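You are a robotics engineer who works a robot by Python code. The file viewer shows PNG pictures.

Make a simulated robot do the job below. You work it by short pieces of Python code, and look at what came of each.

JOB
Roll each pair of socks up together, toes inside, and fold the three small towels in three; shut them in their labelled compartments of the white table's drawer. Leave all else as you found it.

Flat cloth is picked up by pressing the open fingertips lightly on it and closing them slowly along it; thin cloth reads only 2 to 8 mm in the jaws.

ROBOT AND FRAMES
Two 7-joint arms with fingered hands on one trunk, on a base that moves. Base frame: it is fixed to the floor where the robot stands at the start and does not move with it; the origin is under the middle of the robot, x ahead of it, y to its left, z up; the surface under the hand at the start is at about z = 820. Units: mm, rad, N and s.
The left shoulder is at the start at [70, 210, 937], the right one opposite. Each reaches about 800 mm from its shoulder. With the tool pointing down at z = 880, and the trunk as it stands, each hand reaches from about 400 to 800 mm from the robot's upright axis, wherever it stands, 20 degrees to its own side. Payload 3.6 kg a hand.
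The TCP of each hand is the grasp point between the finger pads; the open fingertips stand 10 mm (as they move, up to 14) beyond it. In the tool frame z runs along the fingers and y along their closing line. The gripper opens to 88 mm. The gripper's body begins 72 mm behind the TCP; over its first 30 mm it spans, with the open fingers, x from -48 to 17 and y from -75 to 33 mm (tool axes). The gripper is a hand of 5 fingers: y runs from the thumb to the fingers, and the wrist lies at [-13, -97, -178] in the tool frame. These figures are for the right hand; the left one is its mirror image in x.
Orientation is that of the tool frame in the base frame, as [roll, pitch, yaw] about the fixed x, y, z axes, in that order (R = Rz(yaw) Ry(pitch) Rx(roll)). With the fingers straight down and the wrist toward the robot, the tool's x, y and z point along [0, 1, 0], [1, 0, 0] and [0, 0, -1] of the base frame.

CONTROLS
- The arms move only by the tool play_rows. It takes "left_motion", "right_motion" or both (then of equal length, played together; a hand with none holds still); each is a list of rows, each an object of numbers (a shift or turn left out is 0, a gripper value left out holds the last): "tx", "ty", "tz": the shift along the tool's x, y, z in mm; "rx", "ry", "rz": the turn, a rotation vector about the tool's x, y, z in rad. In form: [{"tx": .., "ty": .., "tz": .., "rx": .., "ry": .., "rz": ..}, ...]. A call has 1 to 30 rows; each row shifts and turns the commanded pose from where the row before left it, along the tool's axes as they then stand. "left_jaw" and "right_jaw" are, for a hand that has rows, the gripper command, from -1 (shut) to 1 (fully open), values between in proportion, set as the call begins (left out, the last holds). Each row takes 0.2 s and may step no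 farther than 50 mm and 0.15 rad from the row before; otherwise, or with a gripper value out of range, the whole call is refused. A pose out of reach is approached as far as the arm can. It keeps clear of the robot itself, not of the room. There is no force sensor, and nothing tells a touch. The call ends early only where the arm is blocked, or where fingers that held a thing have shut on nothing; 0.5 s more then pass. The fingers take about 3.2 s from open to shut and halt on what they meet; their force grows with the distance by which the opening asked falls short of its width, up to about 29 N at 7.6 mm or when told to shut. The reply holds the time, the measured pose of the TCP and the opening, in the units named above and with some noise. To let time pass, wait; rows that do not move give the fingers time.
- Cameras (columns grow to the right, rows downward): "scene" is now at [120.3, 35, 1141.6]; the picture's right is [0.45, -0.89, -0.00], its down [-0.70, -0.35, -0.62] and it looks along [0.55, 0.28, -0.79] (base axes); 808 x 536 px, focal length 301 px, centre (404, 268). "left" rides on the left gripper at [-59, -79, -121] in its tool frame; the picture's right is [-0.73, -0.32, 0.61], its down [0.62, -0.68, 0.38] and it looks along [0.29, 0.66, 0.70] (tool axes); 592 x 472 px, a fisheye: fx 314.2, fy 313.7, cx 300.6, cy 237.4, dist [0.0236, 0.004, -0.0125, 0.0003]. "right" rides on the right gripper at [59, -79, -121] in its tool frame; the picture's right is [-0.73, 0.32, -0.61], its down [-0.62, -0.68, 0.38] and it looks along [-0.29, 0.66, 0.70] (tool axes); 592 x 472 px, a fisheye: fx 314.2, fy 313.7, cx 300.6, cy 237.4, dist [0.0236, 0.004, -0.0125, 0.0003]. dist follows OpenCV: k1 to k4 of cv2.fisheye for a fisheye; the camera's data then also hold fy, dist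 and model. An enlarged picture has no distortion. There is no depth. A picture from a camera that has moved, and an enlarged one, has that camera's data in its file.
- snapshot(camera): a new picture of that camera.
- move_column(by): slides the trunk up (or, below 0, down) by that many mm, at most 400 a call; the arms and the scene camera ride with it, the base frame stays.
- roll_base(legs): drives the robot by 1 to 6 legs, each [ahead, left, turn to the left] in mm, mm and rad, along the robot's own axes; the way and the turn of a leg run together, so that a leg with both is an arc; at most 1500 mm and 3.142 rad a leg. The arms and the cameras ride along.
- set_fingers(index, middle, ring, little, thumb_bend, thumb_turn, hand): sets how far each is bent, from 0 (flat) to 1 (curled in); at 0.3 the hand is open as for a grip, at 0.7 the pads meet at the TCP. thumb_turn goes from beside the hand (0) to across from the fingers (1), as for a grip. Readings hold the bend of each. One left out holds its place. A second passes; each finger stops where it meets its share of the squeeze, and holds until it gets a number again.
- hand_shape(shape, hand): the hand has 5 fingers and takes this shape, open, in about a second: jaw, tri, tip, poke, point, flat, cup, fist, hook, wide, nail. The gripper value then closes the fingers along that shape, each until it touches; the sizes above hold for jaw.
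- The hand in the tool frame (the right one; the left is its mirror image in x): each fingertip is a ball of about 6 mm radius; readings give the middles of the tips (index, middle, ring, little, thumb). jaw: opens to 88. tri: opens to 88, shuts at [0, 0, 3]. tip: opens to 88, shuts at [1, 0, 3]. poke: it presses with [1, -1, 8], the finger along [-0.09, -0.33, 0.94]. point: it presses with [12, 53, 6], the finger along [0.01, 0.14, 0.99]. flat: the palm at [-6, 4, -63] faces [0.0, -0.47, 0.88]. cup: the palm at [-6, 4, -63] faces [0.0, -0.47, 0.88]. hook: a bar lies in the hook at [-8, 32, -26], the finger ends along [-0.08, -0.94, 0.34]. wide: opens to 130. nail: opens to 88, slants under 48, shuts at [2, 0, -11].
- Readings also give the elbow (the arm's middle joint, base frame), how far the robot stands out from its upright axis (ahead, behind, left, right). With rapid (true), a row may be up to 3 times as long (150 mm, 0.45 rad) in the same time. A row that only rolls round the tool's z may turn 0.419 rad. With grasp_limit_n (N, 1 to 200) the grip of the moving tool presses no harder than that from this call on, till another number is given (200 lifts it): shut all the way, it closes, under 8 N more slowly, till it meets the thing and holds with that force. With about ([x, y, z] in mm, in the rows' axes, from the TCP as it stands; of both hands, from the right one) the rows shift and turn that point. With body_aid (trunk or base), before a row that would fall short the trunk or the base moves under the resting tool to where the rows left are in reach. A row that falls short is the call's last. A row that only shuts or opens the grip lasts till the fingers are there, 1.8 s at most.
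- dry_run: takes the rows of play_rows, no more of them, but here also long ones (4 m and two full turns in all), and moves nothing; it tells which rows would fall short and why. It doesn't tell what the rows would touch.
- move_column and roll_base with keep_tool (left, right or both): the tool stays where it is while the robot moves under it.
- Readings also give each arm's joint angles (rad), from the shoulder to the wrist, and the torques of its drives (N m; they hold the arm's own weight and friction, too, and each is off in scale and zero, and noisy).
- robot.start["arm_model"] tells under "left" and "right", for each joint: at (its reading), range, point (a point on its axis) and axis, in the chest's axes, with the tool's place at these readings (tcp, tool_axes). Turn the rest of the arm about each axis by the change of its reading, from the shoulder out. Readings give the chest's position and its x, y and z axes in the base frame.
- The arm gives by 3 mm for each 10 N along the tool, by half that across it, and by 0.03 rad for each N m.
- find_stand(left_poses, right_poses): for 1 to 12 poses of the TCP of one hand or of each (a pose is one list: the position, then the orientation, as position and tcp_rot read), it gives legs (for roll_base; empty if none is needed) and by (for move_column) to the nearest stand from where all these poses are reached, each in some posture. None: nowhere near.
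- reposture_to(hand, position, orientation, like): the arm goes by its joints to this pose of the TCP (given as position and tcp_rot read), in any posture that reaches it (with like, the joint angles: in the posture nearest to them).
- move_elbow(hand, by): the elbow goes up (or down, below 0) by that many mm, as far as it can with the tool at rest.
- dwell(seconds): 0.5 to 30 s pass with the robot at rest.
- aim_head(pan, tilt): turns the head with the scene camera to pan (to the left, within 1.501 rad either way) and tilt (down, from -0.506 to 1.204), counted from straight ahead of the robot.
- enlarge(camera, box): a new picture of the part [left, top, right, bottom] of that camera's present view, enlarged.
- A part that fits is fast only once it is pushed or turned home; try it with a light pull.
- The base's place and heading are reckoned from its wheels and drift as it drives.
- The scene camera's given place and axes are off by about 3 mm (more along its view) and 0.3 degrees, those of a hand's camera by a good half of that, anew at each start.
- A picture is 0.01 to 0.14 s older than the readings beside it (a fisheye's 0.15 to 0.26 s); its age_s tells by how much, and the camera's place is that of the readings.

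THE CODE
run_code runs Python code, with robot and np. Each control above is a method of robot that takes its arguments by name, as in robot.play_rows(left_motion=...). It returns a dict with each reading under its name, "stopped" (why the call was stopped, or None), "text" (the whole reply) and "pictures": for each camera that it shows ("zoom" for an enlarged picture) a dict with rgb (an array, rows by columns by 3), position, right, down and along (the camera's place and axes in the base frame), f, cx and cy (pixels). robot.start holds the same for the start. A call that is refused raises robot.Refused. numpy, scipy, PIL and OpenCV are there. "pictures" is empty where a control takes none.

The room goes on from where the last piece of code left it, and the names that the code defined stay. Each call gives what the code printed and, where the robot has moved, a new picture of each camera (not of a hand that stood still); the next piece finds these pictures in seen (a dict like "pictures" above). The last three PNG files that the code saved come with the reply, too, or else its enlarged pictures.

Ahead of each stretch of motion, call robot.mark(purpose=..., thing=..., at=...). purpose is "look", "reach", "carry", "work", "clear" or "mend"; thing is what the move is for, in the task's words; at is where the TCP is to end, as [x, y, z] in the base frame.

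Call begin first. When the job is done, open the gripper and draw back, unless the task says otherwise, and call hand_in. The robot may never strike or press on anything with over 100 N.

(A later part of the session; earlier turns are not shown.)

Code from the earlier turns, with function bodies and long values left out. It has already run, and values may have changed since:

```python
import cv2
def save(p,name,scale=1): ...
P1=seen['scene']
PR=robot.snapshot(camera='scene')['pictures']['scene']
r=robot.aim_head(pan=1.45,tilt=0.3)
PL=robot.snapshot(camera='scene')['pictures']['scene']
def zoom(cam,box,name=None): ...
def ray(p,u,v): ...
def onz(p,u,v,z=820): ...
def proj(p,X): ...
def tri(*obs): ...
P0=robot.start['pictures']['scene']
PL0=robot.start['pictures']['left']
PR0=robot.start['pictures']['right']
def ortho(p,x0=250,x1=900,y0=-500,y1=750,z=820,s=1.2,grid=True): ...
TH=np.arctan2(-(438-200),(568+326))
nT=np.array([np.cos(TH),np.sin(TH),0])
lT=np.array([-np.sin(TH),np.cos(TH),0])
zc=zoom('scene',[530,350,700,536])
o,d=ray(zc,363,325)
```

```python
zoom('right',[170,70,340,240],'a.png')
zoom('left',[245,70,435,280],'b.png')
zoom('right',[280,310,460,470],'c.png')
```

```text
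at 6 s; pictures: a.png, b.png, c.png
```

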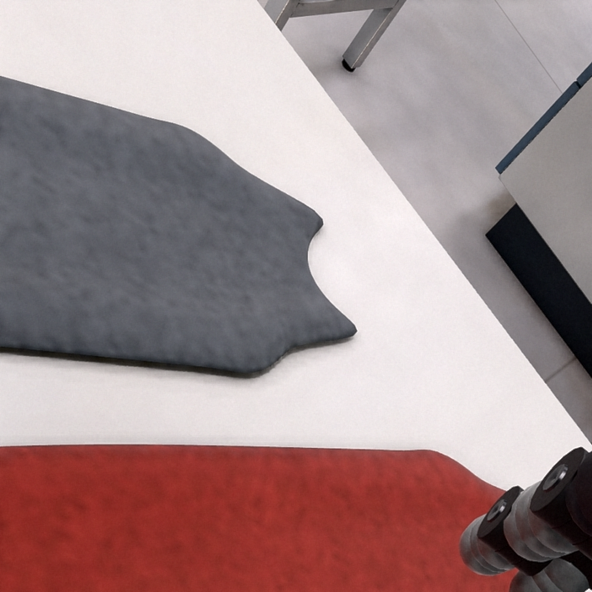

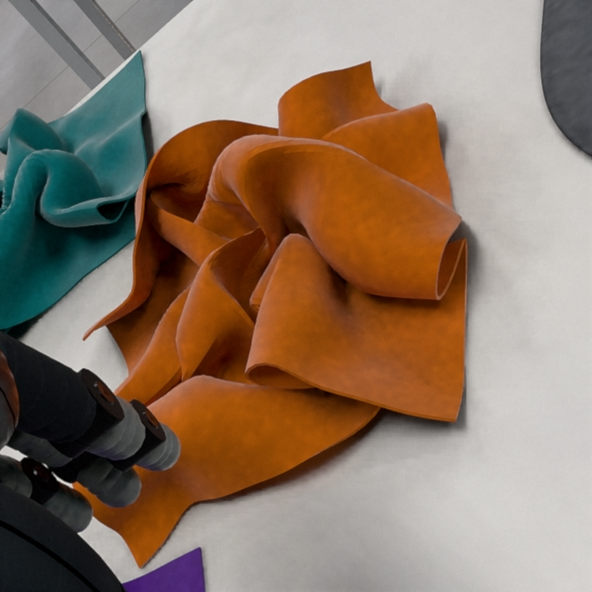

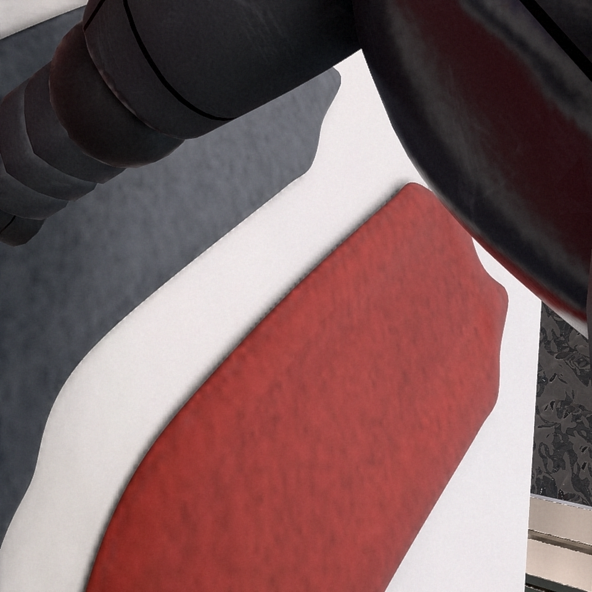

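```python
lib=r'''
import numpy as np, cv2
from scipy.spatial.transform import Rotation as Rot, Slerp
AM=robot.start['arm_model']
def rv(a,th): return Rot.from_rotvec(np.asarray(a,float)*th).as_matrix()
def _sk(a): return np.array([[0,-a[2],a[1]],[a[2],0,-a[0]],[-a[1],a[0],0]])
_M={}
for h in('left','right'):
    m=AM[h]; ax=np.array(m['axis']); ax/=np.linalg.norm(ax,axis=1)[:,None]
    R0=np.array(m['tool_axes']).T; U,_,V=np.linalg.svd(R0)
    _M[h]=dict(at=np.array(m['at']),rng=np.array(m['range']),pt=np.array(m['point']),ax=ax,tcp=np.array(m['tcp']),R=U@V,K=[_sk(a) for a in ax])
def fk(h,q):
    m=_M[h]; R=np.eye(3); t=np.zeros(3); P=[];A=[]
    for i in range(7):
        P.append(R@m['pt'][i]+t); A.append(R@m['ax'][i])
        d=q[i]-m['at'][i]; K=m['K'][i]; Ri=np.eye(3)+np.sin(d)*K+(1-np.cos(d))*K@K
        t=t+R@(m['pt'][i]-Ri@m['pt'][i]); R=R@Ri
    return R@m['tcp']+t,R@m['R'],np.array(P),np.array(A)
def ik(h,p,R,q0,it=60,center=0.0):
    m=_M[h]; q=np.array(q0,float); lo=m['rng'][:,0]+0.03; hi=m['rng'][:,1]-0.03
    for k in range(it):
        pc,Rc,P,A=fk(h,q)
        e=np.r_[(p-pc)/300,Rot.from_matrix(R@Rc.T).as_rotvec()]
        if np.abs(e).max()<1e-3 and (center==0 or k>it*0.6): break
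        J=np.vstack([np.cross(A,pc-P).T/300,A.T]); W=np.ones(7)
        for _ in range(2):
            Jw=J*W; Ji=Jw.T@np.linalg.inv(Jw@Jw.T+1e-3*np.eye(6)); dq=Ji@e
            bad=((q<=lo+1e-6)&(dq<0))|((q>=hi-1e-6)&(dq>0))
            if not bad.any(): break
            W[bad]=0
        if center and k<it*0.6:
            mid=(lo+hi)/2; g=-((q-mid)/((hi-lo)/2))**5
            dq+=center*(np.eye(7)-Ji@Jw)@(g*W)
        n=np.abs(dq).max()
        if n>0.3: dq*=0.3/n
        q=np.clip(q+dq,lo,hi)
    pc,Rc,P,A=fk(h,q)
    return q,np.linalg.norm(p-pc),np.linalg.norm(Rot.from_matrix(R@Rc.T).as_rotvec()),P
TH=-0.2602
RT=rv([0,0,1],TH); OT=np.zeros(3)
def W(n,l=None,z=None):
    v=np.array(n if l is None else [n,l,z],float); return RT@v+OT
def T(X): return (np.asarray(X,float)-OT)@RT
R_DOWN=np.array([[0,1,0],[1,0,0],[0,0,-1.]]).T
def ori(yaw=0,pitch=0,roll=0):
    """table frame, degrees. yaw: direction thumb->fingers from +n; pitch>0: fingers lean toward their +y side (wrist lower); roll>0: about the closing line, wrist goes to the hand's right"""
    return RT@rv([0,0,1],np.radians(yaw))@rv([0,1,0],-np.radians(pitch))@rv([1,0,0],np.radians(roll))@R_DOWN
def rpy(R): return Rot.from_matrix(R).as_euler('xyz')
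def Rm(e): return Rot.from_euler('xyz',e).as_matrix()
'''
open('lib1.py','w').write(lib); exec(lib)
S=r
for h in('left','right'):
    p,R,P,A=fk(h,S[h+'_joint angles']); C=np.array(S['chest axes']).T
    print(h,C@p+S['chest position'],S[h+'_position'],P[[1,3,5]])
def chest(n,l,yaw,z): return W(n,l,z),RT@rv([0,0,1],np.radians(yaw))
def reach(h,st,p,R,q0=None):
    c,C=chest(*st); q0=S[h+'_joint angles'] if q0 is None else q0
    q,ep,er,P=ik(h,C.T@(p-c),C.T@R,q0,center=0.1)
    return q,ep,er,np.array([T(C@x+c) for x in P[[3,5]]])
for st in [(0,0,0,937),(80,0,0,1037),(80,0,0,1137),(80,100,0,1137),(80,200,0,1137)]:
    print(st)
    for n in (740,640,540,440,380):
        print(n,[ (pt,int(reach('right',st,W(n,53,840),ori(0,pt))[1])) for pt in(-45,-30,0,30,45)])
print(robot.dry_run(right_motion=[dict(tz=20)]))
```

```text
left [465.4 324.3 912.6] [467.6, 324.9, 910.5] [[ 67.7 209.4   0.5]
 [131.7 498.   87.3]
 [365.7 335.5 154.3]]
right [560.7 -77.3 908. ] [562.9, -76.6, 906.5] [[  67.7 -211.2    0.1]
 [ 296.  -331.4  168.5]
 [ 461.2  -90.6  149.7]]
(0, 0, 0, 937)
740 [(-45, 117), (-30, 92), (0, 36), (30, 0), (45, 0)]
640 [(-45, 57), (-30, 25), (0, 0), (30, 0), (45, 0)]
540 [(-45, 15), (-30, 0), (0, 0), (30, 0), (45, 0)]
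440 [(-45, 0), (-30, 0), (0, 0), (30, 0), (45, 4)]
380 [(-45, 0), (-30, 0), (0, 0), (30, 0), (45, 14)]
(80, 0, 0, 1037)
740 [(-45, 63), (-30, 35), (0, 0), (30, 0), (45, 0)]
640 [(-45, 9), (-30, 0), (0, 0), (30, 0), (45, 4)]
540 [(-45, 0), (-30, 0), (0, 0), (30, 0), (45, 26)]
440 [(-45, 0), (-30, 0), (0, 0), (30, 17), (45, 54)]
380 [(-45, 0), (-30, 0), (0, 0), (30, 35), (45, 79)]
(80, 0, 0, 1137)
740 [(-45, 75), (-30, 55), (0, 0), (30, 0), (45, 3)]
640 [(-45, 8), (-30, 0), (0, 0), (30, 0), (45, 19)]
540 [(-45, 0), (-30, 0), (0, 0), (30, 7), (45, 41)]
440 [(-45, 0), (-30, 0), (0, 0), (30, 38), (45, 73)]
380 [(-45, 0), (-30, 0), (0, 0), (30, 58), (45, 95)]
(80, 100, 0, 1137)
740 [(-45, 57), (-30, 24), (0, 0), (30, 0), (45, 19)]
640 [(-45, 0), (-30, 0), (0, 0), (30, 2), (45, 30)]
540 [(-45, 0), (-30, 0), (0, 0), (30, 22), (45, 58)]
440 [(-45, 0), (-30, 0), (0, 0), (30, 38), (45, 74)]
380 [(-45, 0), (-30, 0), (0, 10), (30, 56), (45, 93)]
(80, 200, 0, 1137)
740 [(-45, 46), (-30, 6), (0, 0), (30, 18), (45, 36)]
640 [(-45, 0), (-30, 0), (0, 0), (30, 23), (45, 47)]
540 [(-45, 0), (-30, 0), (0, 0), (30, 34), (45, 70)]
440 [(-45, 0), (-30, 0), (0, 12), (30, 62), (45, 98)]
380 [(-45, 0), (-30, 0), (0, 55), (30, 97), (45, 119)]
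{'stopped': None, 'text': 'every row is in reach\nright fingertips at the last pose, as now bent (base frame): [[611.0, -72.0, 885.0], [612.0, -86.0, 884.0], [612.0, -100.0, 887.0], [610.0, -113.0, 903.0], [512.0, -77.0, 886.0]]', 'every row is in reach': '', 'right fingertips at the last pose, as now bent (base frame)': [[611.0, -72.0, 885.0], [612.0, -86.0, 884.0], [612.0, -100.0, 887.0], [610.0, -113.0, 903.0], [512.0, -77.0, 886.0]], 'pictures': {}}
at 6 s; pictures: scene
```

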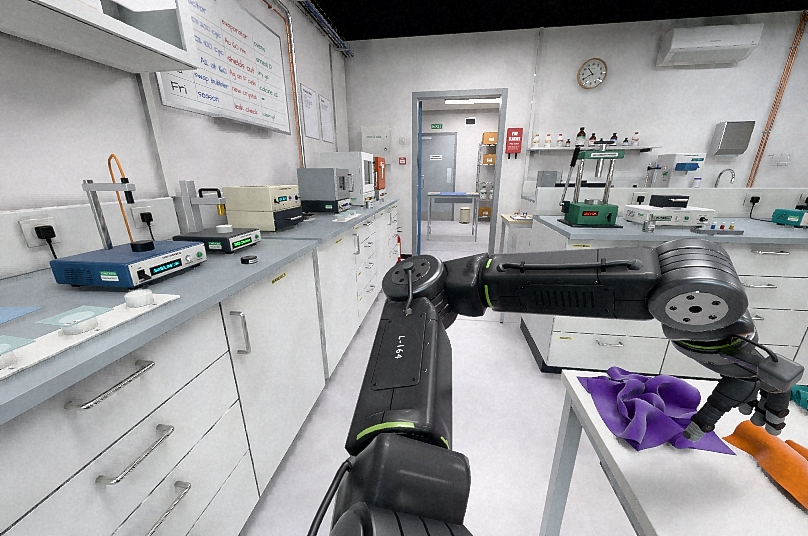

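```python
def follow(h,st,poses,q0,steps=6,center=0.05):
    c,C=chest(*st); q=np.array(q0); out=[]
    p0,R0,_,_=fk(h,q)
    for p,R in poses:
        p1=C.T@(p-c);R1=C.T@R; w=Rot.from_matrix(R1@R0.T).as_rotvec()
        for s in np.linspace(0,1,steps+1)[1:]:
            q,ep,er,P=ik(h,p0+(p1-p0)*s,Rot.from_rotvec(w*s).as_matrix()@R0,q,it=12,center=center)
        out.append((q.copy(),ep,er,T(C@P[3]+c),T(C@P[5]+c))); p0,R0=p1,R1
    return out
np.set_printoptions(precision=2,suppress=True,linewidth=160)
for st in [(30,0,0,937),(30,0,0,1037),(30,0,0,1137),(90,0,0,1037),(90,0,0,1137),(90,0,0,1237)]:
    print(st)
    for l in (-200,-70,65,200):
        a=follow('left',st,[(W(385,l,830),ori(-64))],S['left_joint angles'])[-1]
        a2=follow('left',st,[(W(385,l,830),ori(0))],S['left_joint angles'])[-1]
        b=follow('right',st,[(W(700,l,830),ori(-20))],S['right_joint angles'])[-1]
        b2=follow('right',st,[(W(700,l,830),ori(67))],S['right_joint angles'])[-1]
        c_=follow('right',st,[(W(385,l,830),ori(26))],S['right_joint angles'])[-1]
        d_=follow('left',st,[(W(700,l,830),ori(-23))],S['left_joint angles'])[-1]
        print('  ',l,'Lcuff-64 %d Lcuff0 %d Rtoe-20 %d Rtoe67 %d | Rcuff26 %d Ltoe-23 %d'%tuple(x[1]+100*x[2] for x in(a,a2,b,b2,c_,d_)),c_[0],c_[3].round())
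```

```text
(30, 0, 0, 937)
   -200 Lcuff-64 0 Lcuff0 0 Rtoe-20 0 Rtoe67 118 | Rcuff26 22 Ltoe-23 36 [ 2.17  1.37 -1.86  2.48 -1.63  1.17 -2.43] [ 176. -506.  980.]
   -70 Lcuff-64 0 Lcuff0 0 Rtoe-20 0 Rtoe67 165 | Rcuff26 12 Ltoe-23 0 [ 2.22  0.76 -1.89  2.48 -1.79  1.11 -1.78] [ 295. -404. 1075.]
   65 Lcuff-64 0 Lcuff0 5 Rtoe-20 0 Rtoe67 159 | Rcuff26 0 Ltoe-23 0 [ 2.25  0.23 -1.85  2.25 -1.79  1.08 -1.45] [ 339. -255. 1123.]
   200 Lcuff-64 0 Lcuff0 38 Rtoe-20 77 Rtoe67 155 | Rcuff26 0 Ltoe-23 0 [ 2.23 -0.19 -1.79  1.8  -1.68  1.08 -1.49] [ 335. -125. 1114.]
(30, 0, 0, 1037)
   -200 Lcuff-64 0 Lcuff0 3 Rtoe-20 0 Rtoe67 195 | Rcuff26 32 Ltoe-23 36 [ 1.85  1.38 -1.99  2.48 -2.05  0.95 -2.35] [ 183. -507. 1049.]
   -70 Lcuff-64 0 Lcuff0 0 Rtoe-20 0 Rtoe67 176 | Rcuff26 21 Ltoe-23 0 [ 1.92  0.7  -2.04  2.48 -2.25  1.11 -1.6 ] [ 338. -389. 1111.]
   65 Lcuff-64 0 Lcuff0 13 Rtoe-20 0 Rtoe67 179 | Rcuff26 0 Ltoe-23 0 [ 2.01  0.14 -2.01  2.27 -2.17  1.12 -1.23] [ 380. -228. 1159.]
   200 Lcuff-64 0 Lcuff0 50 Rtoe-20 81 Rtoe67 146 | Rcuff26 0 Ltoe-23 0 [ 2.   -0.27 -1.94  1.82 -1.97  1.08 -1.3 ] [ 363. -103. 1149.]
(30, 0, 0, 1137)
   -200 Lcuff-64 0 Lcuff0 11 Rtoe-20 0 Rtoe67 34 | Rcuff26 2 Ltoe-23 48 [ 1.54  1.32 -2.14  2.48 -2.68  0.84 -2.02] [ 197. -502. 1118.]
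   -70 Lcuff-64 0 Lcuff0 0 Rtoe-20 0 Rtoe67 197 | Rcuff26 0 Ltoe-23 0 [ 1.6   0.68 -2.18  2.45 -2.73  1.16 -1.46] [ 351. -386. 1129.]
   65 Lcuff-64 0 Lcuff0 0 Rtoe-20 1 Rtoe67 75 | Rcuff26 0 Ltoe-23 0 [ 1.72  0.08 -2.17  2.18 -2.49  1.18 -1.15] [ 404. -212. 1169.]
   200 Lcuff-64 0 Lcuff0 18 Rtoe-20 95 Rtoe67 131 | Rcuff26 0 Ltoe-23 0 [ 1.71 -0.32 -2.08  1.73 -2.25  1.11 -1.22] [ 380.  -90. 1164.]
(90, 0, 0, 1037)
   -200 Lcuff-64 0 Lcuff0 22 Rtoe-20 0 Rtoe67 253 | Rcuff26 81 Ltoe-23 0 [ 1.7   1.49 -1.85  2.48 -1.9   0.94 -2.54] [ 211. -515. 1036.]
   -70 Lcuff-64 0 Lcuff0 0 Rtoe-20 0 Rtoe67 143 | Rcuff26 68 Ltoe-23 0 [ 1.87  0.58 -1.96  2.48 -2.15  1.21 -1.54] [ 420. -356. 1108.]
   65 Lcuff-64 37 Lcuff0 53 Rtoe-20 0 Rtoe67 133 | Rcuff26 0 Ltoe-23 0 [ 2.1   0.01 -1.99  2.41 -2.16  1.19 -0.99] [ 429. -188. 1181.]
   200 Lcuff-64 28 Lcuff0 102 Rtoe-20 55 Rtoe67 100 | Rcuff26 0 Ltoe-23 0 [ 2.09 -0.36 -1.89  1.94 -1.95  1.13 -1.12] [ 403.  -78. 1168.]
(90, 0, 0, 1137)
   -200 Lcuff-64 0 Lcuff0 34 Rtoe-20 0 Rtoe67 78 | Rcuff26 47 Ltoe-23 5 [ 1.29  1.42 -2.    2.48 -2.73  0.74 -2.1 ] [ 223. -511. 1105.]
   -70 Lcuff-64 0 Lcuff0 0 Rtoe-20 0 Rtoe67 87 | Rcuff26 35 Ltoe-23 0 [ 1.51  0.58 -2.2   2.48 -2.79  1.29 -1.38] [ 425. -361. 1105.]
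   65 Lcuff-64 7 Lcuff0 21 Rtoe-20 0 Rtoe67 74 | Rcuff26 0 Ltoe-23 0 [ 1.77 -0.08 -2.2   2.31 -2.49  1.29 -0.91] [ 459. -165. 1183.]
   200 Lcuff-64 0 Lcuff0 66 Rtoe-20 57 Rtoe67 121 | Rcuff26 0 Ltoe-23 0 [ 1.65 -0.37 -2.03  1.85 -2.29  1.29 -1.12] [ 434.  -76. 1147.]
(90, 0, 0, 1237)
   -200 Lcuff-64 0 Lcuff0 30 Rtoe-20 0 Rtoe67 19 | Rcuff26 0 Ltoe-23 35 [-0.53  0.85 -0.27  2.39 -2.83  0.92 -2.79] [  78. -437. 1043.]
   -70 Lcuff-64 0 Lcuff0 0 Rtoe-20 0 Rtoe67 47 | Rcuff26 33 Ltoe-23 0 [ 1.6   0.17 -2.54  2.33 -2.83  1.25 -0.92] [ 463. -247. 1224.]
   65 Lcuff-64 0 Lcuff0 19 Rtoe-20 0 Rtoe67 119 | Rcuff26 0 Ltoe-23 0 [ 1.44 -0.07 -2.35  2.09 -2.76  1.31 -0.96] [ 457. -170. 1178.]
   200 Lcuff-64 0 Lcuff0 0 Rtoe-20 87 Rtoe67 95 | Rcuff26 0 Ltoe-23 0 [ 1.32 -0.37 -2.19  1.65 -2.55  1.26 -1.15] [ 423.  -78. 1154.]
at 6 s; pictures: none, as the robot has not moved
```

```python
rng=np.random.default_rng(0)
def margin(h,q):
    r_=_M[h]['rng']; return np.minimum(q-r_[:,0],r_[:,1]-q)
def multi(h,st,p,R,N=30):
    c,C=chest(*st); out=[]
    for i in range(N):
        r_=_M[h]['rng']; q0=rng.uniform(r_[:,0],r_[:,1])*0.8; q0[3]=1.5
        q,ep,er,P=ik(h,C.T@(p-c),C.T@R,q0,it=80,center=0.1)
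        if ep<1 and er<0.01: out.append((q,T(C@P[3]+c)))
    return out
for h,l in(('right',-100),('left',100)):
  for st in[(80,0,0,1200)]:
    o=multi(h,st,W(560,l,840),ori(0))
    print(h,st)
    for q,e in sorted(o,key=lambda x:(np.sign(x[0][5]),x[1][2])): print(q,e.round(),margin(h,q).min().round(2))
```

```text
right (80, 0, 0, 1200)
[ 0.04 -0.34 -0.09  1.98 -0.34 -1.38 -0.06] [ 190. -106.  914.] 0.03
[ 0.04 -0.34 -0.09  1.98 -0.34 -1.38 -0.06] [ 190. -106.  914.] 0.03
[ 0.04 -0.34 -0.09  1.98 -0.34 -1.38 -0.06] [ 190. -106.  914.] 0.03
[ 0.04 -0.34 -0.09  1.98 -0.34 -1.38 -0.06] [ 190. -106.  914.] 0.03
[ 1.03  0.69 -1.55  1.98  0.41 -1.32  1.45] [ 367. -384. 1069.] 0.1
[ 1.22  0.68 -1.78  1.98  0.46 -1.25  1.59] [ 387. -381. 1106.] 0.16
[ 1.27  0.67 -1.83  1.98  0.48 -1.23  1.63] [ 392. -379. 1116.] 0.18
[ 1.28  0.66 -1.85  1.98  0.48 -1.23  1.64] [ 393. -378. 1119.] 0.19
[ 1.13  0.69 -1.68  1.98 -2.7   1.28 -1.62] [ 378. -383. 1090.] 0.13
[ 1.29  0.66 -1.86  1.98 -2.66  1.22 -1.5 ] [ 394. -378. 1120.] 0.19
[ 1.42  0.62 -2.02  1.98 -2.63  1.17 -1.38] [ 408. -368. 1149.] 0.23
left (80, 0, 0, 1200)
[ 0.04 -0.34 -0.08  1.98 -0.33 -1.38 -0.06] [190. 105. 913.] 0.03
[ 0.04 -0.34 -0.08  1.98 -0.33 -1.38 -0.06] [190. 105. 913.] 0.03
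[ 0.04 -0.34 -0.08  1.98 -0.33 -1.38 -0.06] [190. 105. 913.] 0.03
[ 0.04 -0.34 -0.08  1.98 -0.33 -1.38 -0.06] [190. 105. 913.] 0.03
[ 0.04 -0.34 -0.08  1.98 -0.33 -1.38 -0.06] [190. 105. 913.] 0.03
[ 0.79  0.66 -1.27  1.98  0.33 -1.38  1.26] [ 338.  377. 1025.] 0.03
[ 0.96  0.69 -1.48  1.98  0.39 -1.33  1.4 ] [ 359.  383. 1058.] 0.08
[ 1.    0.69 -1.52  1.98  0.4  -1.32  1.42] [ 363.  383. 1065.] 0.09
[ 1.02  0.69 -1.54  1.98  0.41 -1.32  1.44] [ 365.  384. 1068.] 0.1
[ 1.19  0.68 -1.75  1.98  0.46 -1.25  1.57] [ 384.  381. 1103.] 0.16
[ 1.25  0.68 -1.81  1.98  0.47 -1.23  1.62] [ 390.  379. 1113.] 0.18
[ 1.26  0.67 -1.83  1.98  0.47 -1.23  1.63] [ 391.  379. 1116.] 0.18
[ 1.3   0.66 -1.87  1.98  0.48 -1.22  1.66] [ 395.  377. 1124.] 0.2
[ 1.36  0.65 -1.95  1.98  0.5  -1.19  1.71] [ 401.  373. 1136.] 0.22
[ 1.45  0.61 -2.06  1.98 -2.62  1.15 -1.36] [ 410.  365. 1155.] 0.24
[ 1.46  0.61 -2.07  1.98 -2.62  1.14 -1.34] [ 411.  364. 1159.] 0.24
at 6 s; pictures: none, as the robot has not moved
```

```python
X,e=tri((P0,490,517.5),(P1,444,503)); print('screw',X,e)
for z in (X[2],200,300):
    print(z,[onz(P0,u,v,z).round() for u,v in[(360,443),(385,440),(490,497),(508,533)]],[onz(P1,u,v,z).round() for u,v in[(437,490),(478,515)]])
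print('feet',T(onz(P1,474,480,0)),T(onz(P1,191,512,0)),T(onz(P0,331,342,0)),T(onz(P0,525,527,0)))
print('leg top',T(onz(P1,585,374,790)),T(onz(P1,545,380,760)))
for z in (1000,1030,1060): print(z,onz(P0,216,365,z),onz(P1,641,447,z))
print('chest front edge pts', [ (z,onz(P0,400,472,z).round(),onz(P1,500,512,z).round()) for z in(950,1000,1030)])
```

```text
screw [ 188.41 -151.29  244.11] [0.9, 0.9]
244.107105324669 [array([183., 195., 244.]), array([218., 140., 244.]), array([ 226., -140.,  244.]), array([ 181., -195.,  244.])] [array([ 216., -146.,  244.]), array([ 140., -216.,  244.])]
200 [array([186., 203., 200.]), array([223., 145., 200.]), array([ 231., -149.,  200.]), array([ 184., -206.,  200.])] [array([ 220., -152.,  200.]), array([ 141., -226.,  200.])]
300 [array([179., 185., 300.]), array([212., 133., 300.]), array([ 219., -129.,  300.]), array([ 178., -181.,  300.])] [array([ 211., -139.,  300.]), array([ 139., -205.,  300.])]
feet [ 292.52 -231.58    0.  ] [290.94 627.5    0.  ] [298.82 630.53   0.  ] [ 301.7  -227.92    0.  ]
leg top [ 276.26 -232.27  790.  ] [ 285.19 -195.14  760.  ]
1000 [ 126.93  138.96 1000.  ] [ 126.39 -137.1  1000.  ]
1030 [ 125.53  116.94 1030.  ] [ 126.85 -114.96 1030.  ]
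1060 [ 124.12   94.91 1060.  ] [ 127.31  -92.82 1060.  ]
chest front edge pts [(950, array([132.,  43., 950.]), array([128., -80., 950.])), (1000, array([ 129.,   41., 1000.]), array([ 128.,  -67., 1000.])), (1030, array([ 127.,   40., 1030.]), array([ 128.,  -59., 1030.]))]
at 6 s; pictures: none, as the robot has not moved
```

```python
QA=np.array([1.3,0.7,-1.8,1.9,0.5,-1.2,1.3])
def best(h,st,p,R,q0=QA):
    c,C=chest(*st)
    q,ep,er,P=ik(h,C.T@(p-c),C.T@R,q0,it=50,center=0.1)
    return q,ep+100*er,T(C@P[3]+c),T(C@P[5]+c)
for st in [(50,20,0,1137),(50,60,0,1137),(50,60,15,1137),(80,80,0,1137),(80,80,10,1100),(80,80,10,1170),(100,100,0,1137),(50,20,15,1100)]:
    print(st)
    for l in (-200,-70,65,200):
        a=best('left',st,W(397,l+8,836),ori(-64)); b=best('right',st,W(688,l+8,836),ori(67)); b2=best('right',st,W(688,l+8,836),ori(45))
        print('  ',l,'L %d %.2f'%(a[1],margin('left',a[0]).min()),a[2].round(),'R %d %.2f'%(b[1],margin('right',b[0]).min()),b[0],'R45 %d'%b2[1])
```

```text
(50, 20, 0, 1137)
   -200 L 0 0.36 [ 411.  187. 1051.] R 0 0.38 [ 1.29  0.59 -1.45  0.88  1.99 -1.04 -1.09] R45 0
   -70 L 0 0.38 [ 402.  318. 1058.] R 0 0.50 [ 1.31  0.4  -1.49  0.95  1.84 -0.92 -0.8 ] R45 0
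   65 L 0 0.16 [ 323.  449. 1072.] R 0 0.43 [ 1.31  0.03 -1.46  0.68  1.73 -0.89 -0.68] R45 0
   200 L 0 0.17 [ 203.  524. 1109.] R 31 0.03 [ 1.34 -0.37 -1.57  0.27  1.83 -0.8  -0.71] R45 97
(50, 60, 0, 1137)
   -200 L 0 0.23 [ 401.  189. 1046.] R 0 0.32 [ 1.29  0.62 -1.43  0.8   2.03 -1.1  -1.2 ] R45 0
   -70 L 0 0.42 [ 412.  316. 1058.] R 0 0.47 [ 1.31  0.47 -1.48  0.96  1.88 -0.94 -0.88] R45 0
   65 L 0 0.21 [ 354.  454. 1064.] R 0 0.53 [ 1.31  0.16 -1.49  0.81  1.75 -0.89 -0.69] R45 0
   200 L 0 0.14 [ 238.  550. 1098.] R 40 0.03 [ 1.32 -0.37 -1.36  0.06  1.75 -0.91 -0.9 ] R45 0
(50, 60, 15, 1137)
   -200 L 40 0.03 [318. 205. 984.] R 0 0.46 [ 1.25  1.12 -1.51  1.17  2.13 -0.95 -1.13] R45 0
   -70 L 0 0.38 [ 354.  321. 1050.] R 0 0.61 [ 1.31  0.95 -1.57  1.32  1.91 -0.8  -0.75] R45 0
   65 L 0 0.41 [ 310.  448. 1068.] R 0 0.66 [ 1.34  0.66 -1.6   1.26  1.71 -0.75 -0.43] R45 0
   200 L 0 0.34 [ 219.  541. 1093.] R 0 0.63 [ 1.33  0.26 -1.54  0.93  1.6  -0.79 -0.33] R45 0
(80, 80, 0, 1137)
   -200 L 0 0.15 [ 422.  186. 1042.] R 0 0.37 [ 1.28  0.78 -1.47  1.02  2.04 -1.04 -1.15] R45 0
   -70 L 0 0.36 [ 444.  309. 1057.] R 0 0.53 [ 1.31  0.62 -1.54  1.18  1.88 -0.88 -0.8 ] R45 0
   65 L 0 0.14 [ 395.  454. 1055.] R 0 0.59 [ 1.33  0.33 -1.56  1.1   1.71 -0.82 -0.53] R45 0
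   200 L 0 0.04 [ 272.  567. 1089.] R 0 0.30 [ 1.31 -0.1  -1.5   0.69  1.62 -0.84 -0.51] R45 0
(80, 80, 10, 1100)
   -200 L 33 0.03 [368. 203. 961.] R 0 0.41 [ 1.36  1.13 -1.55  1.28  2.09 -1.   -1.06] R45 0
   -70 L 0 0.38 [ 414.  317. 1049.] R 0 0.56 [ 1.4   0.95 -1.59  1.44  1.88 -0.86 -0.67] R45 0
   65 L 0 0.22 [ 371.  456. 1052.] R 0 0.61 [ 1.42  0.66 -1.61  1.4   1.68 -0.8  -0.34] R45 0
   200 L 0 0.11 [ 257.  567. 1066.] R 0 0.59 [ 1.4   0.27 -1.57  1.12  1.56 -0.82 -0.19] R45 0
(80, 80, 10, 1170)
   -200 L 14 0.03 [324. 195. 974.] R 0 0.50 [ 1.18  1.06 -1.49  1.17  2.12 -0.91 -1.18] R45 0
   -70 L 0 0.40 [ 394.  320. 1051.] R 0 0.66 [ 1.26  0.9  -1.59  1.34  1.9  -0.75 -0.78] R45 0
   65 L 0 0.33 [ 355.  453. 1066.] R 0 0.73 [ 1.3   0.61 -1.64  1.3   1.68 -0.69 -0.43] R45 0
   200 L 0 0.22 [ 259.  559. 1100.] R 0 0.62 [ 1.28  0.22 -1.59  0.99  1.56 -0.72 -0.29] R45 0
(100, 100, 0, 1137)
   -200 L 0 0.08 [ 431.  185. 1037.] R 0 0.39 [ 1.28  0.87 -1.49  1.11  2.06 -1.02 -1.15] R45 0
   -70 L 0 0.33 [ 465.  302. 1057.] R 0 0.56 [ 1.32  0.72 -1.57  1.3   1.88 -0.86 -0.78] R45 0
   65 L 0 0.12 [ 428.  449. 1051.] R 0 0.63 [ 1.35  0.44 -1.61  1.26  1.69 -0.78 -0.46] R45 0
   200 L 13 0.03 [ 319.  574. 1093.] R 0 0.46 [ 1.32  0.05 -1.56  0.97  1.57 -0.8  -0.34] R45 0
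(50, 20, 15, 1100)
   -200 L 0 0.09 [ 358.  193. 1031.] R 0 0.46 [ 1.36  1.12 -1.54  1.29  2.05 -0.95 -0.95] R45 0
   -70 L 0 0.49 [ 354.  321. 1050.] R 0 0.57 [ 1.39  0.9  -1.58  1.37  1.84 -0.84 -0.59] R45 0
   65 L 0 0.32 [ 289.  444. 1062.] R 0 0.60 [ 1.4   0.58 -1.58  1.24  1.66 -0.82 -0.32] R45 0
   200 L 0 0.31 [ 185.  521. 1078.] R 0 0.54 [ 1.38  0.14 -1.5   0.81  1.59 -0.85 -0.31] R45 0
at 6 s; pictures: none, as the robot has not moved
```

```python
lib2=r'''
from scipy.interpolate import PchipInterpolator
CMD={}; ST={}
def upd(r,sync=False):
    ST.update({k:v for k,v in r.items() if k not in('pictures','text')})
    if sync:
        for h in (('left','right') if sync is True else sync):
            CMD[h]=(np.array(ST[h+'_position'],float),Rm(ST[h+'_tcp_rot']))
    if r.get('stopped'): print('STOPPED:',r['stopped'])
    return r
def show(hs=('left','right')):
    for h in hs:
        p=np.array(ST[h+'_position']); R=Rm(ST[h+'_tcp_rot'])
        print(h,'T',T(p).round(1),'err',(T(p)-T(CMD[h][0])).round(1),'rot %.3f'%np.linalg.norm(Rot.from_matrix(R@CMD[h][1].T).as_rotvec()),'open',ST[h+'_opening'],'q',np.round(ST[h+'_joint angles'],2),'elb',T(ST[h+'_elbow']).round())
def stand():
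    x,y,a=ST['robot x, y, heading']; t=T([x,y,0]); return (t[0],t[1],np.degrees(a-TH),ST['chest position'][2])
def drive(n,l,yaw,**k):
    x,y,a=ST['robot x, y, heading']; d=W(n,l,0)-[x,y,0]; da=TH+np.radians(yaw)-a
    d=rv([0,0,1],-(a+da/2))@d
    if abs(da)>1e-3: d=d*(da/2)/np.sin(da/2)
    return upd(robot.roll_base(legs=[[float(d[0]),float(d[1]),float(da)]],**k),True)
def dense(wps,v=40,w=0.12,ease=True):
    """wps: {hand:[(p,R),...]} equal lengths -> {hand:[(p,R) per row]}"""
    hs=list(wps); K=len(wps[hs[0]]); P={};Rs={}
    for h in hs:
        P[h]=np.array([CMD[h][0]]+[x[0] for x in wps[h]]); Rs[h]=Rot.from_matrix([CMD[h][1]]+[x[1] for x in wps[h]])
    vs=np.broadcast_to(v,(K,))
    dur=[max(max(np.linalg.norm(P[h][i+1]-P[h][i])/vs[i],(Rs[h][i+1]*Rs[h][i].inv()).magnitude()/w,0.3) for h in hs) for i in range(K)]
    t=np.r_[0,np.cumsum(dur)]; N=int(np.ceil(t[-1]+(1 if ease and t[-1]>2.5 else 0)-1e-6))
    while True:
        if ease and N>3:
            wt=np.ones(N); wt[0]=wt[-1]=0.5; u=np.cumsum(wt)/wt.sum()*t[-1]
        else: u=np.arange(1,N+1)/N*t[-1]
        u=np.minimum(u,t[-1]); out={}; ok=True
        for h in hs:
            pp=(PchipInterpolator(t,P[h])(u) if K>1 else P[h][0]+np.outer(u/t[-1],P[h][1]-P[h][0])); rr=Slerp(t,Rs[h])(u)
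            out[h]=list(zip(pp,rr.as_matrix()))
            allp=np.vstack([P[h][0],pp]); 
            if np.linalg.norm(np.diff(allp,axis=0),axis=1).max()>49: ok=False
            ra=Rot.concatenate([Rs[h][0:1],rr])
            if (ra[1:]*ra[:-1].inv()).magnitude().max()>0.147: ok=False
        if ok: return out
        N+=1
def torows(start,poses):
    p0,R0=start; rows=[]
    for p,R in poses:
        d=R0.T@(p-p0); w=Rot.from_matrix(R0.T@R).as_rotvec()
        rows.append(dict(tx=float(d[0]),ty=float(d[1]),tz=float(d[2]),rx=float(w[0]),ry=float(w[1]),rz=float(w[2]))); p0,R0=p,R
    return rows
def jaw(mm): return float(np.clip(mm/44-1,-1,1))
def play(D,lj=None,rj=None,**k):
    N=len(next(iter(D.values()))); r=None
    for a in range(0,N,30):
        kw=dict(k)
        for h in D: kw[h+'_motion']=torows(CMD[h],D[h][a:a+30])
        if a==0:
            if lj is not None: kw['left_jaw']=jaw(lj)
            if rj is not None: kw['right_jaw']=jaw(rj)
        r=upd(robot.play_rows(**kw))
        for h in D: CMD[h]=D[h][min(a+30,N)-1]
        if r.get('stopped'):
            upd(r,list(D)); print(r['text'][:400]); raise RuntimeError('stopped')
    return r
def check(D):
    kw={}
    N=len(next(iter(D.values()))); idx=list(range(N)) if N<=30 else list(np.linspace(0,N-1,30).round().astype(int))
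    for h in D: kw[h+'_motion']=torows(CMD[h],[D[h][i] for i in idx])
    t=robot.dry_run(**kw)['text']
    return t.startswith('every row is in reach'),t
def go(L=None,R=None,lj=None,rj=None,v=40,w=0.12,dry=False,ease=True,**k):
    wps={}
    if L is not None: wps['left']=L if isinstance(L,list) else [L]
    if R is not None: wps['right']=R if isinstance(R,list) else [R]
    D=dense(wps,v,w,ease); ok,t=check(D)
    if dry: print(len(next(iter(D.values()))),'rows',t[:600] if not ok else 'ok'); return ok
    if not ok: print(t[:800]); raise RuntimeError('unreachable')
    return play(D,lj,rj,**k)
def grip(lj=None,rj=None,n=1,**k):
    D={}
    if lj is not None: D['left']=[CMD['left']]*n
    if rj is not None: D['right']=[CMD['right']]*n
    return play(D,lj,rj,**k)
def pose(n,l,z,yaw=0,pitch=0,roll=0): return (W(n,l,z),ori(yaw,pitch,roll))
def mark(purpose,thing,p): robot.mark(purpose=purpose,thing=thing,at=[float(round(x,1)) for x in (p[0] if isinstance(p,tuple) else p)])
def snap(c='scene'): return robot.snapshot(camera=c)['pictures'][c]
def tips(h):
    R=Rm(ST[h+'_tcp_rot']); return T(np.array(ST[h+'_fingertips'])@R.T+ST[h+'_position'])
def tview(n0,n1,l0,l1,z=822,s=2.0,name=None,p=None,step=50,cam='scene'):
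    """top view in table coordinates from an enlarged picture"""
    if p is None:
        b=snap(cam); uv=proj(b,np.array([W(n,l,z) for n in(n0,n1) for l in(l0,l1)])); H,Wd=b['rgb'].shape[:2]
        box=[max(0,uv[:,0].min()),max(0,uv[:,1].min()),min(Wd,uv[:,0].max()),min(H,uv[:,1].max())]
        p=robot.enlarge(camera=cam,box=[int(x) for x in box])['pictures']['zoom']
    ns=np.arange(n1,n0,-1/s); ls=np.arange(l1,l0,-1/s); Lg,Ng=np.meshgrid(ls,ns)
    X=np.stack([Ng,Lg,np.full_like(Ng,z)],-1)@RT.T+OT
    uv=proj(p,X).astype(np.float32); im=cv2.remap(p['rgb'],uv[...,0],uv[...,1],cv2.INTER_CUBIC); raw=im.copy()
    ov=im.copy()
    for x in range(int(np.ceil(n0/step))*step,int(n1),step):
        r=int(round((n1-x)*s)); cv2.line(ov,(0,r),(im.shape[1],r),(0,160,255),1)
        for i_ in(im,ov): cv2.putText(i_,str(x),(2,r-2),0,0.42,(0,0,255),1)
    for y in range(int(np.ceil(l0/step))*step,int(l1),step):
        c=int(round((l1-y)*s)); cv2.line(ov,(c,0),(c,im.shape[0]),(0,160,255),1)
        for i_ in(im,ov): cv2.putText(i_,str(y),(c+2,12),0,0.42,(0,0,255),1)
    im=cv2.addWeighted(im,0.65,ov,0.35,0)
    if name: save(im,name)
    return dict(p=p,raw=raw,im=im,n1=n1,l1=l1,s=s)
def zat(X,half,name=None,cam='scene'):
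    b=snap(cam); u,v=proj(b,W(X)); H,Wd=b['rgb'].shape[:2]
    d=np.linalg.norm(W(X)-b['position']); hp=half/d*b['f']; hx=hp*Wd/H
    box=[int(max(0,u-hx)),int(max(0,v-hp)),int(min(Wd,u+hx)),int(min(H,v+hp))]
    return zoom(cam,box,name)
'''
open('lib2.py','w').write(lib2); exec(lib2)
upd(S,True)
mark('reach','socks',W(600,0,1100))
upd(robot.move_column(by=200),True)
drive(55,45,7)
upd(robot.aim_head(pan=-0.15,tilt=0.95),True)
print(stand()); show()
V=tview(250,830,-300,400,s=1.6,name='a.png')
```

```text
(np.float64(53.939835277368516), np.float64(43.43954615612771), np.float64(7.173431595037906), 1137.7)
left T [ 476.5  426.1 1110.6] err [0. 0. 0.] rot 0.000 open 87.8 q [ 2.68  1.29 -2.3   2.06  1.55 -1.27  0.73] elb [ 124.  558. 1224.]
right T [ 621.2   40.1 1106.8] err [0. 0. 0.] rot 0.000 open 87.8 q [ 2.24  0.49 -1.98  1.7  -1.6   1.17 -1.93] elb [ 390. -246. 1305.]
at 13 s; pictures: scene, right, left, a.png
```

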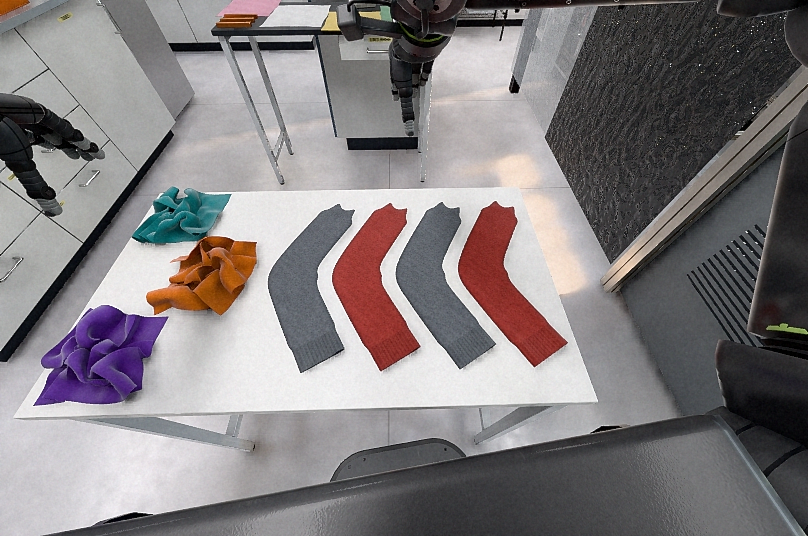

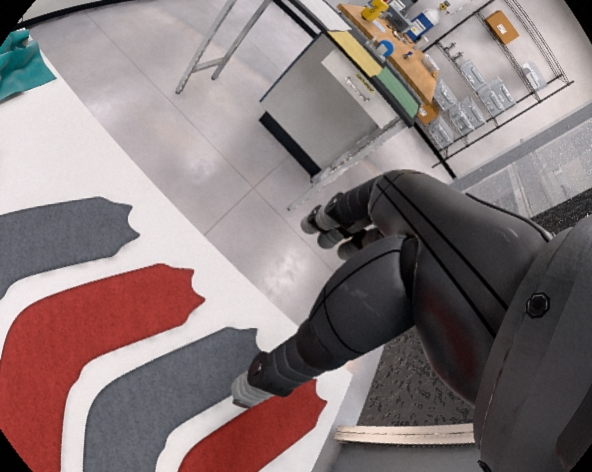

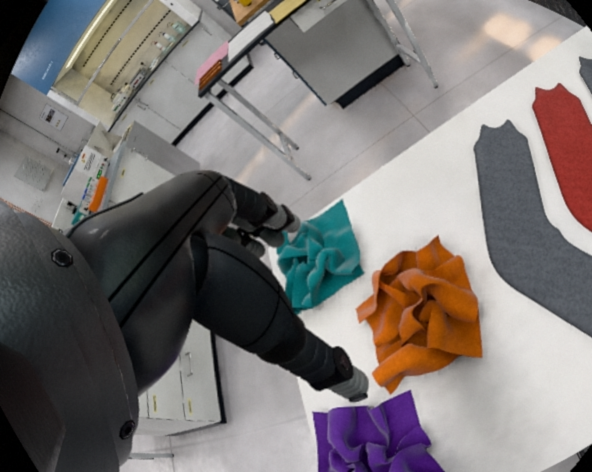

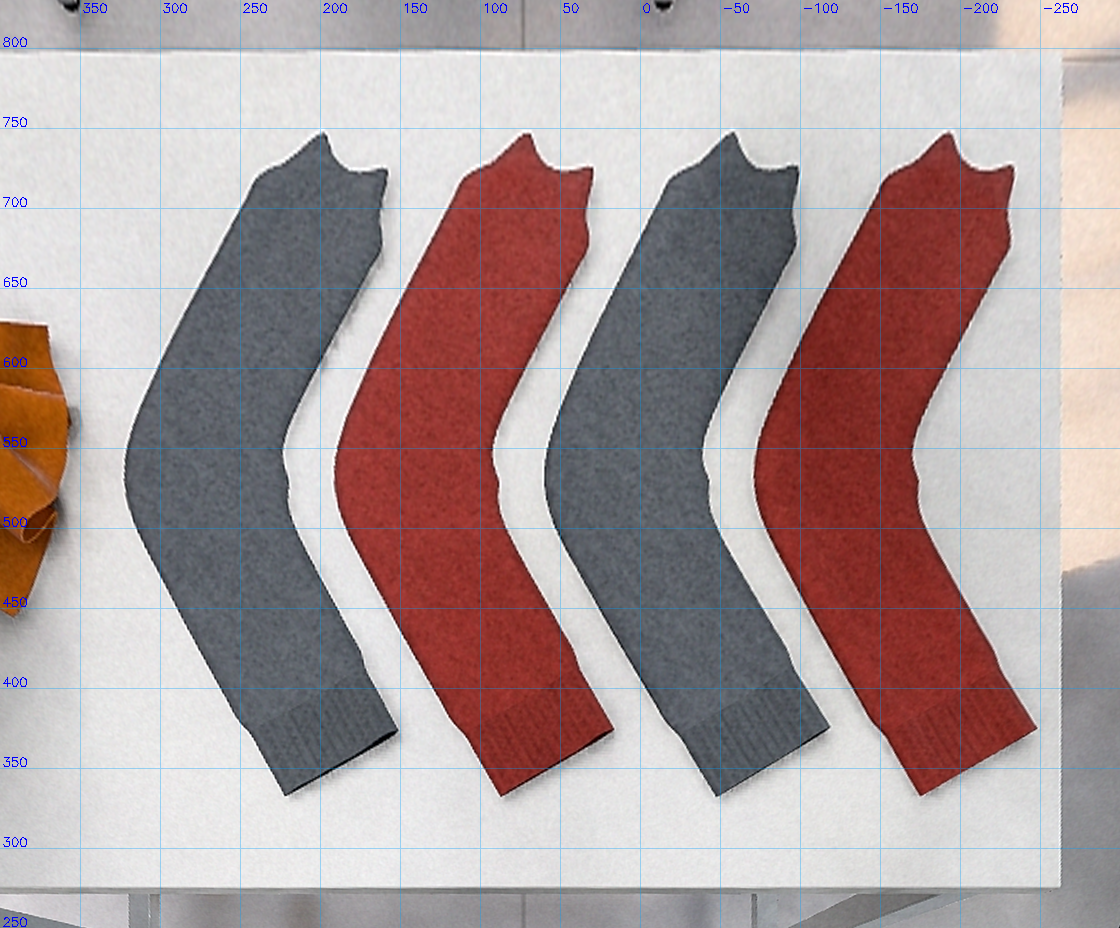

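```python
st=stand()
pR=pose(675,212,930,63)
q,e,el,wr=best('right',st,*pR); print(q,e,el)
mark('reach','grey sock',pose(675,212,836))
upd(robot.reposture_to(hand='right',position=pR[0].tolist(),orientation=rpy(pR[1]).tolist(),like=q.tolist()))
CMD['right']=pR
go(L=[pose(420,260,960,-45),pose(392,209,865,-61)],R=[pose(675,212,900,63),pose(675,212,865,63)],lj=56,rj=56)
show(); print(ST['left_fingertips'],ST['right_fingertips']); print(ST['chest position'])
```

```text
[ 1.48  0.03 -1.5   0.86  1.57 -0.93 -0.19] 0.0003571994390258355 [ 449.06  -99.83 1112.38]
left T [391.7 208.2 865.4] err [-0.3 -0.8  0.4] rot 0.006 open 57.8 q [ 1.75  1.08 -2.16  2.38  1.16 -0.58  0.24] elb [ 230.  540. 1153.]
right T [675.1 212.1 865.3] err [0.1 0.1 0.3] rot 0.003 open 58.8 q [ 1.34  0.03 -1.45  0.85  1.45 -0.86 -0.22] elb [ 444.  -98. 1072.]
[[-5.0, 33.3, 3.9], [9.2, 34.1, 3.9], [23.1, 34.2, 0.2], [35.6, 34.9, -10.4], [0.2, -35.3, 2.5]] [[5.1, 33.9, 4.1], [-8.7, 34.1, 2.6], [-23.1, 33.7, -0.1], [-34.7, 35.4, -9.8], [-0.2, -35.1, 3.1]]
[66.5, 31.3, 1138.3]
at 21 s; pictures: scene, right, left
```

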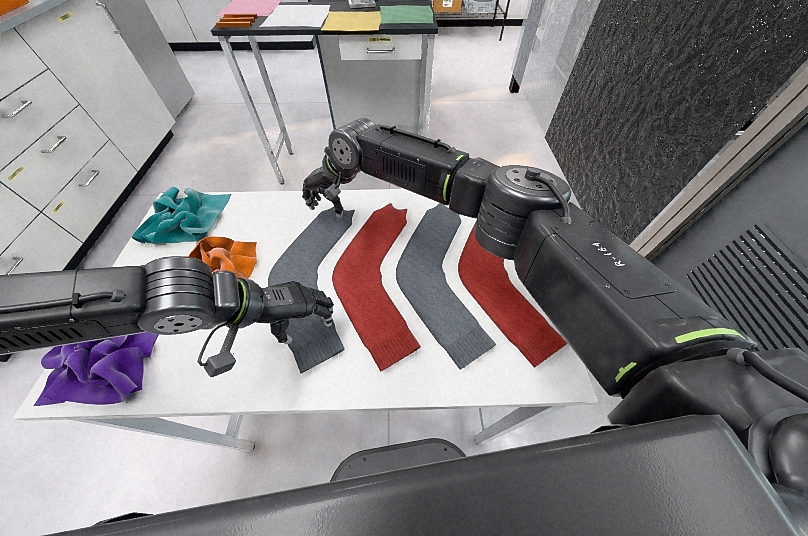

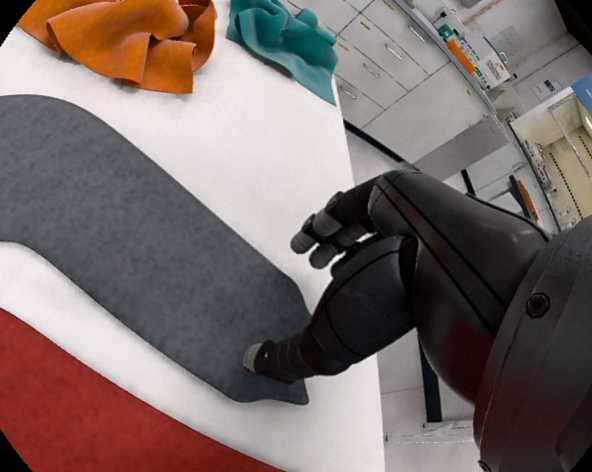

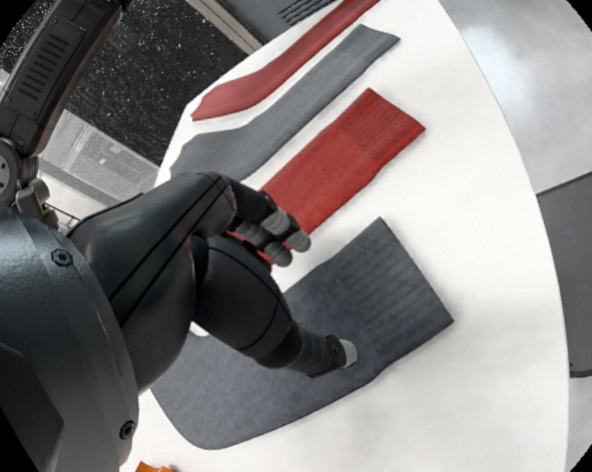

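```python
sc,lc,rc=seen['scene'],seen['left'],seen['right']
for a,b in[((343.5,349),(381,217)),((301,372.5),(454,321)),((384,371),(425,129)),((420.5,346.5),(370,88))]:
    X,e=tri((sc,*a),(lc,*b)); print(T(X),e)
X,e=tri((V['p'],*proj(V['p'],W(724,158,822))),(rc,308,404)); print('toe',T(X),e)
X,e=tri((V['p'],*proj(V['p'],W(798,-0,822))),(rc,378,400)); 
for z in(842,837):
    go(L=pose(392,209,z,-61),R=pose(675,212,z,63),v=15)
    show(); print(ST['left_joint torques'],ST['right_joint torques']); print(tips('left')[:,2],tips('right')[:,2],ST['left_bend'],ST['right_bend'])
```

```text
[370.17 151.66 829.74] [0.4, 0.4]
[332.51 219.8  826.72] [0.4, 0.4]
[334.12  81.35 818.19] [0.3, 0.3]
[372.06  17.03 825.91] [1.0, 1.0]
toe [713.27 157.03 830.41] [1.6, 1.6]
left T [391.2 208.3 842.9] err [-0.8 -0.7  0.9] rot 0.005 open 57.8 q [ 1.68  1.06 -2.17  2.35  1.07 -0.55  0.27] elb [ 234.  538. 1141.]
right T [675.1 212.  842.4] err [0.1 0.  0.4] rot 0.003 open 58.8 q [ 1.3   0.01 -1.45  0.8   1.44 -0.83 -0.26] elb [ 440.  -93. 1060.]
[8.91, -0.96, 4.64, 0.29, -0.15, 0.59, 0.01] [9.52, -1.26, 2.17, 0.97, -0.05, 0.61, -0.01]
[839.08 839.01 842.64 853.18 840.34] [838.28 839.8  842.53 852.25 839.31] [0.45, 0.45, 0.44, 0.45, 0.43, 0.99] [0.44, 0.45, 0.44, 0.45, 0.43, 0.99]
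left T [390.9 208.5 837.8] err [-1.1 -0.5  0.8] rot 0.006 open 57.8 q [ 1.66  1.06 -2.17  2.34  1.05 -0.54  0.28] elb [ 236.  538. 1138.]
right T [675.4 211.9 837.3] err [ 0.4 -0.1  0.3] rot 0.003 open 58.8 q [ 1.29  0.01 -1.45  0.79  1.44 -0.83 -0.27] elb [ 439.  -91. 1058.]
[8.79, -0.89, 4.43, 0.24, -0.12, 0.61, -0.01] [10.15, -1.81, 2.91, 1.01, -0.04, 0.65, -0.02]
[833.98 833.91 837.54 848.08 835.24] [833.18 834.7  837.43 847.15 834.21] [0.45, 0.45, 0.44, 0.45, 0.43, 0.99] [0.44, 0.45, 0.44, 0.45, 0.43, 0.99]
at 23 s; pictures: scene, right, left
```

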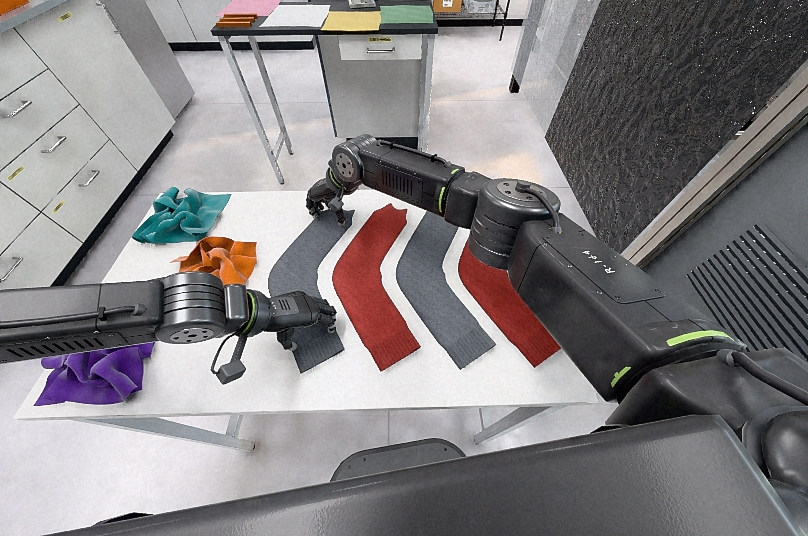

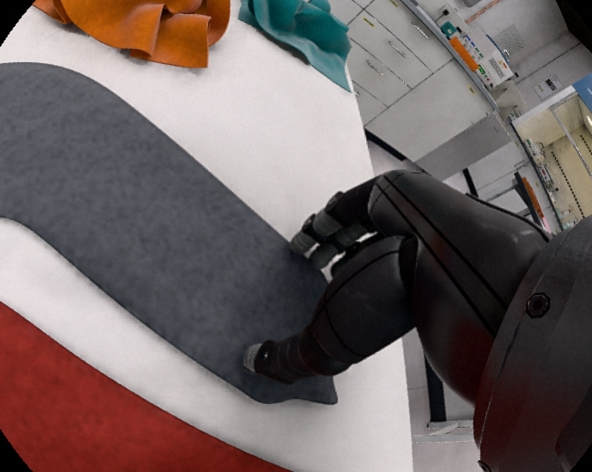

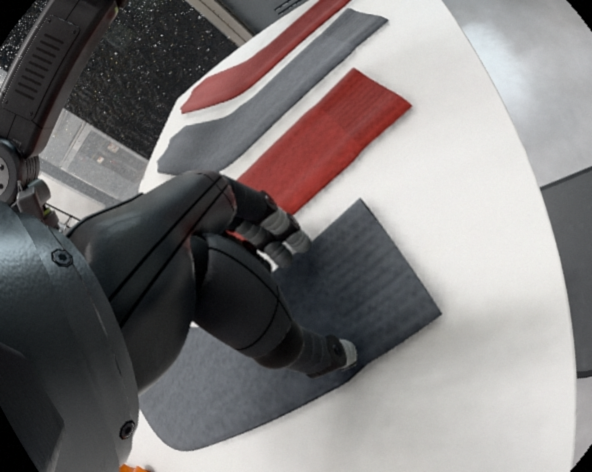

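```python
for z in(833.5,831):
    go(L=pose(392,209,z-0.5,-61),R=pose(675,212,z,63),v=15)
    show(); print(ST['left_joint torques'],ST['right_joint torques']); print(tips('left')[:,2],tips('right')[:,2],ST['left_bend'],ST['right_bend'])
    if abs(ST['right_joint torques'][5]-0.63)>0.25 and abs(ST['left_joint torques'][5]-0.6)>0.25: break
```

```text
left T [390.9 208.6 834.1] err [-1.1 -0.4  1.1] rot 0.006 open 57.8 q [ 1.65  1.06 -2.17  2.34  1.03 -0.54  0.28] elb [ 236.  538. 1135.]
right T [675.5 212.2 833.8] err [0.5 0.2 0.3] rot 0.003 open 51.4 q [ 1.29  0.   -1.44  0.78  1.45 -0.82 -0.28] elb [ 438.  -89. 1056.]
[9.07, -0.86, 4.64, 0.52, -0.08, 0.56, -0.01] [10.2, -1.81, 2.82, 1.24, -0.03, 0.58, -0.04]
[830.28 830.21 833.84 844.38 831.54] [829.48 830.7  833.53 842.66 831.01] [0.45, 0.45, 0.44, 0.45, 0.43, 0.99] [0.46, 0.46, 0.48, 0.48, 0.46, 1.0]
left T [391.7 208.7 831.6] err [-0.3 -0.3  1.1] rot 0.006 open 57.8 q [ 1.64  1.05 -2.17  2.33  1.03 -0.53  0.28] elb [ 237.  537. 1134.]
right T [675.4 212.1 831.2] err [0.4 0.1 0.2] rot 0.003 open 33.4 q [ 1.28  0.   -1.44  0.77  1.44 -0.82 -0.28] elb [ 437.  -88. 1054.]
[8.83, -0.84, 4.45, 0.28, -0.04, 0.51, -0.05] [9.55, -1.82, 2.53, 0.52, 0.03, 0.46, -0.03]
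[827.78 827.71 831.34 841.88 829.04] [827.98 828.01 831.44 841.06 829.71] [0.45, 0.45, 0.44, 0.45, 0.43, 0.99] [0.55, 0.56, 0.6, 0.6, 0.55, 1.0]
at 24 s; pictures: scene, right, left
```

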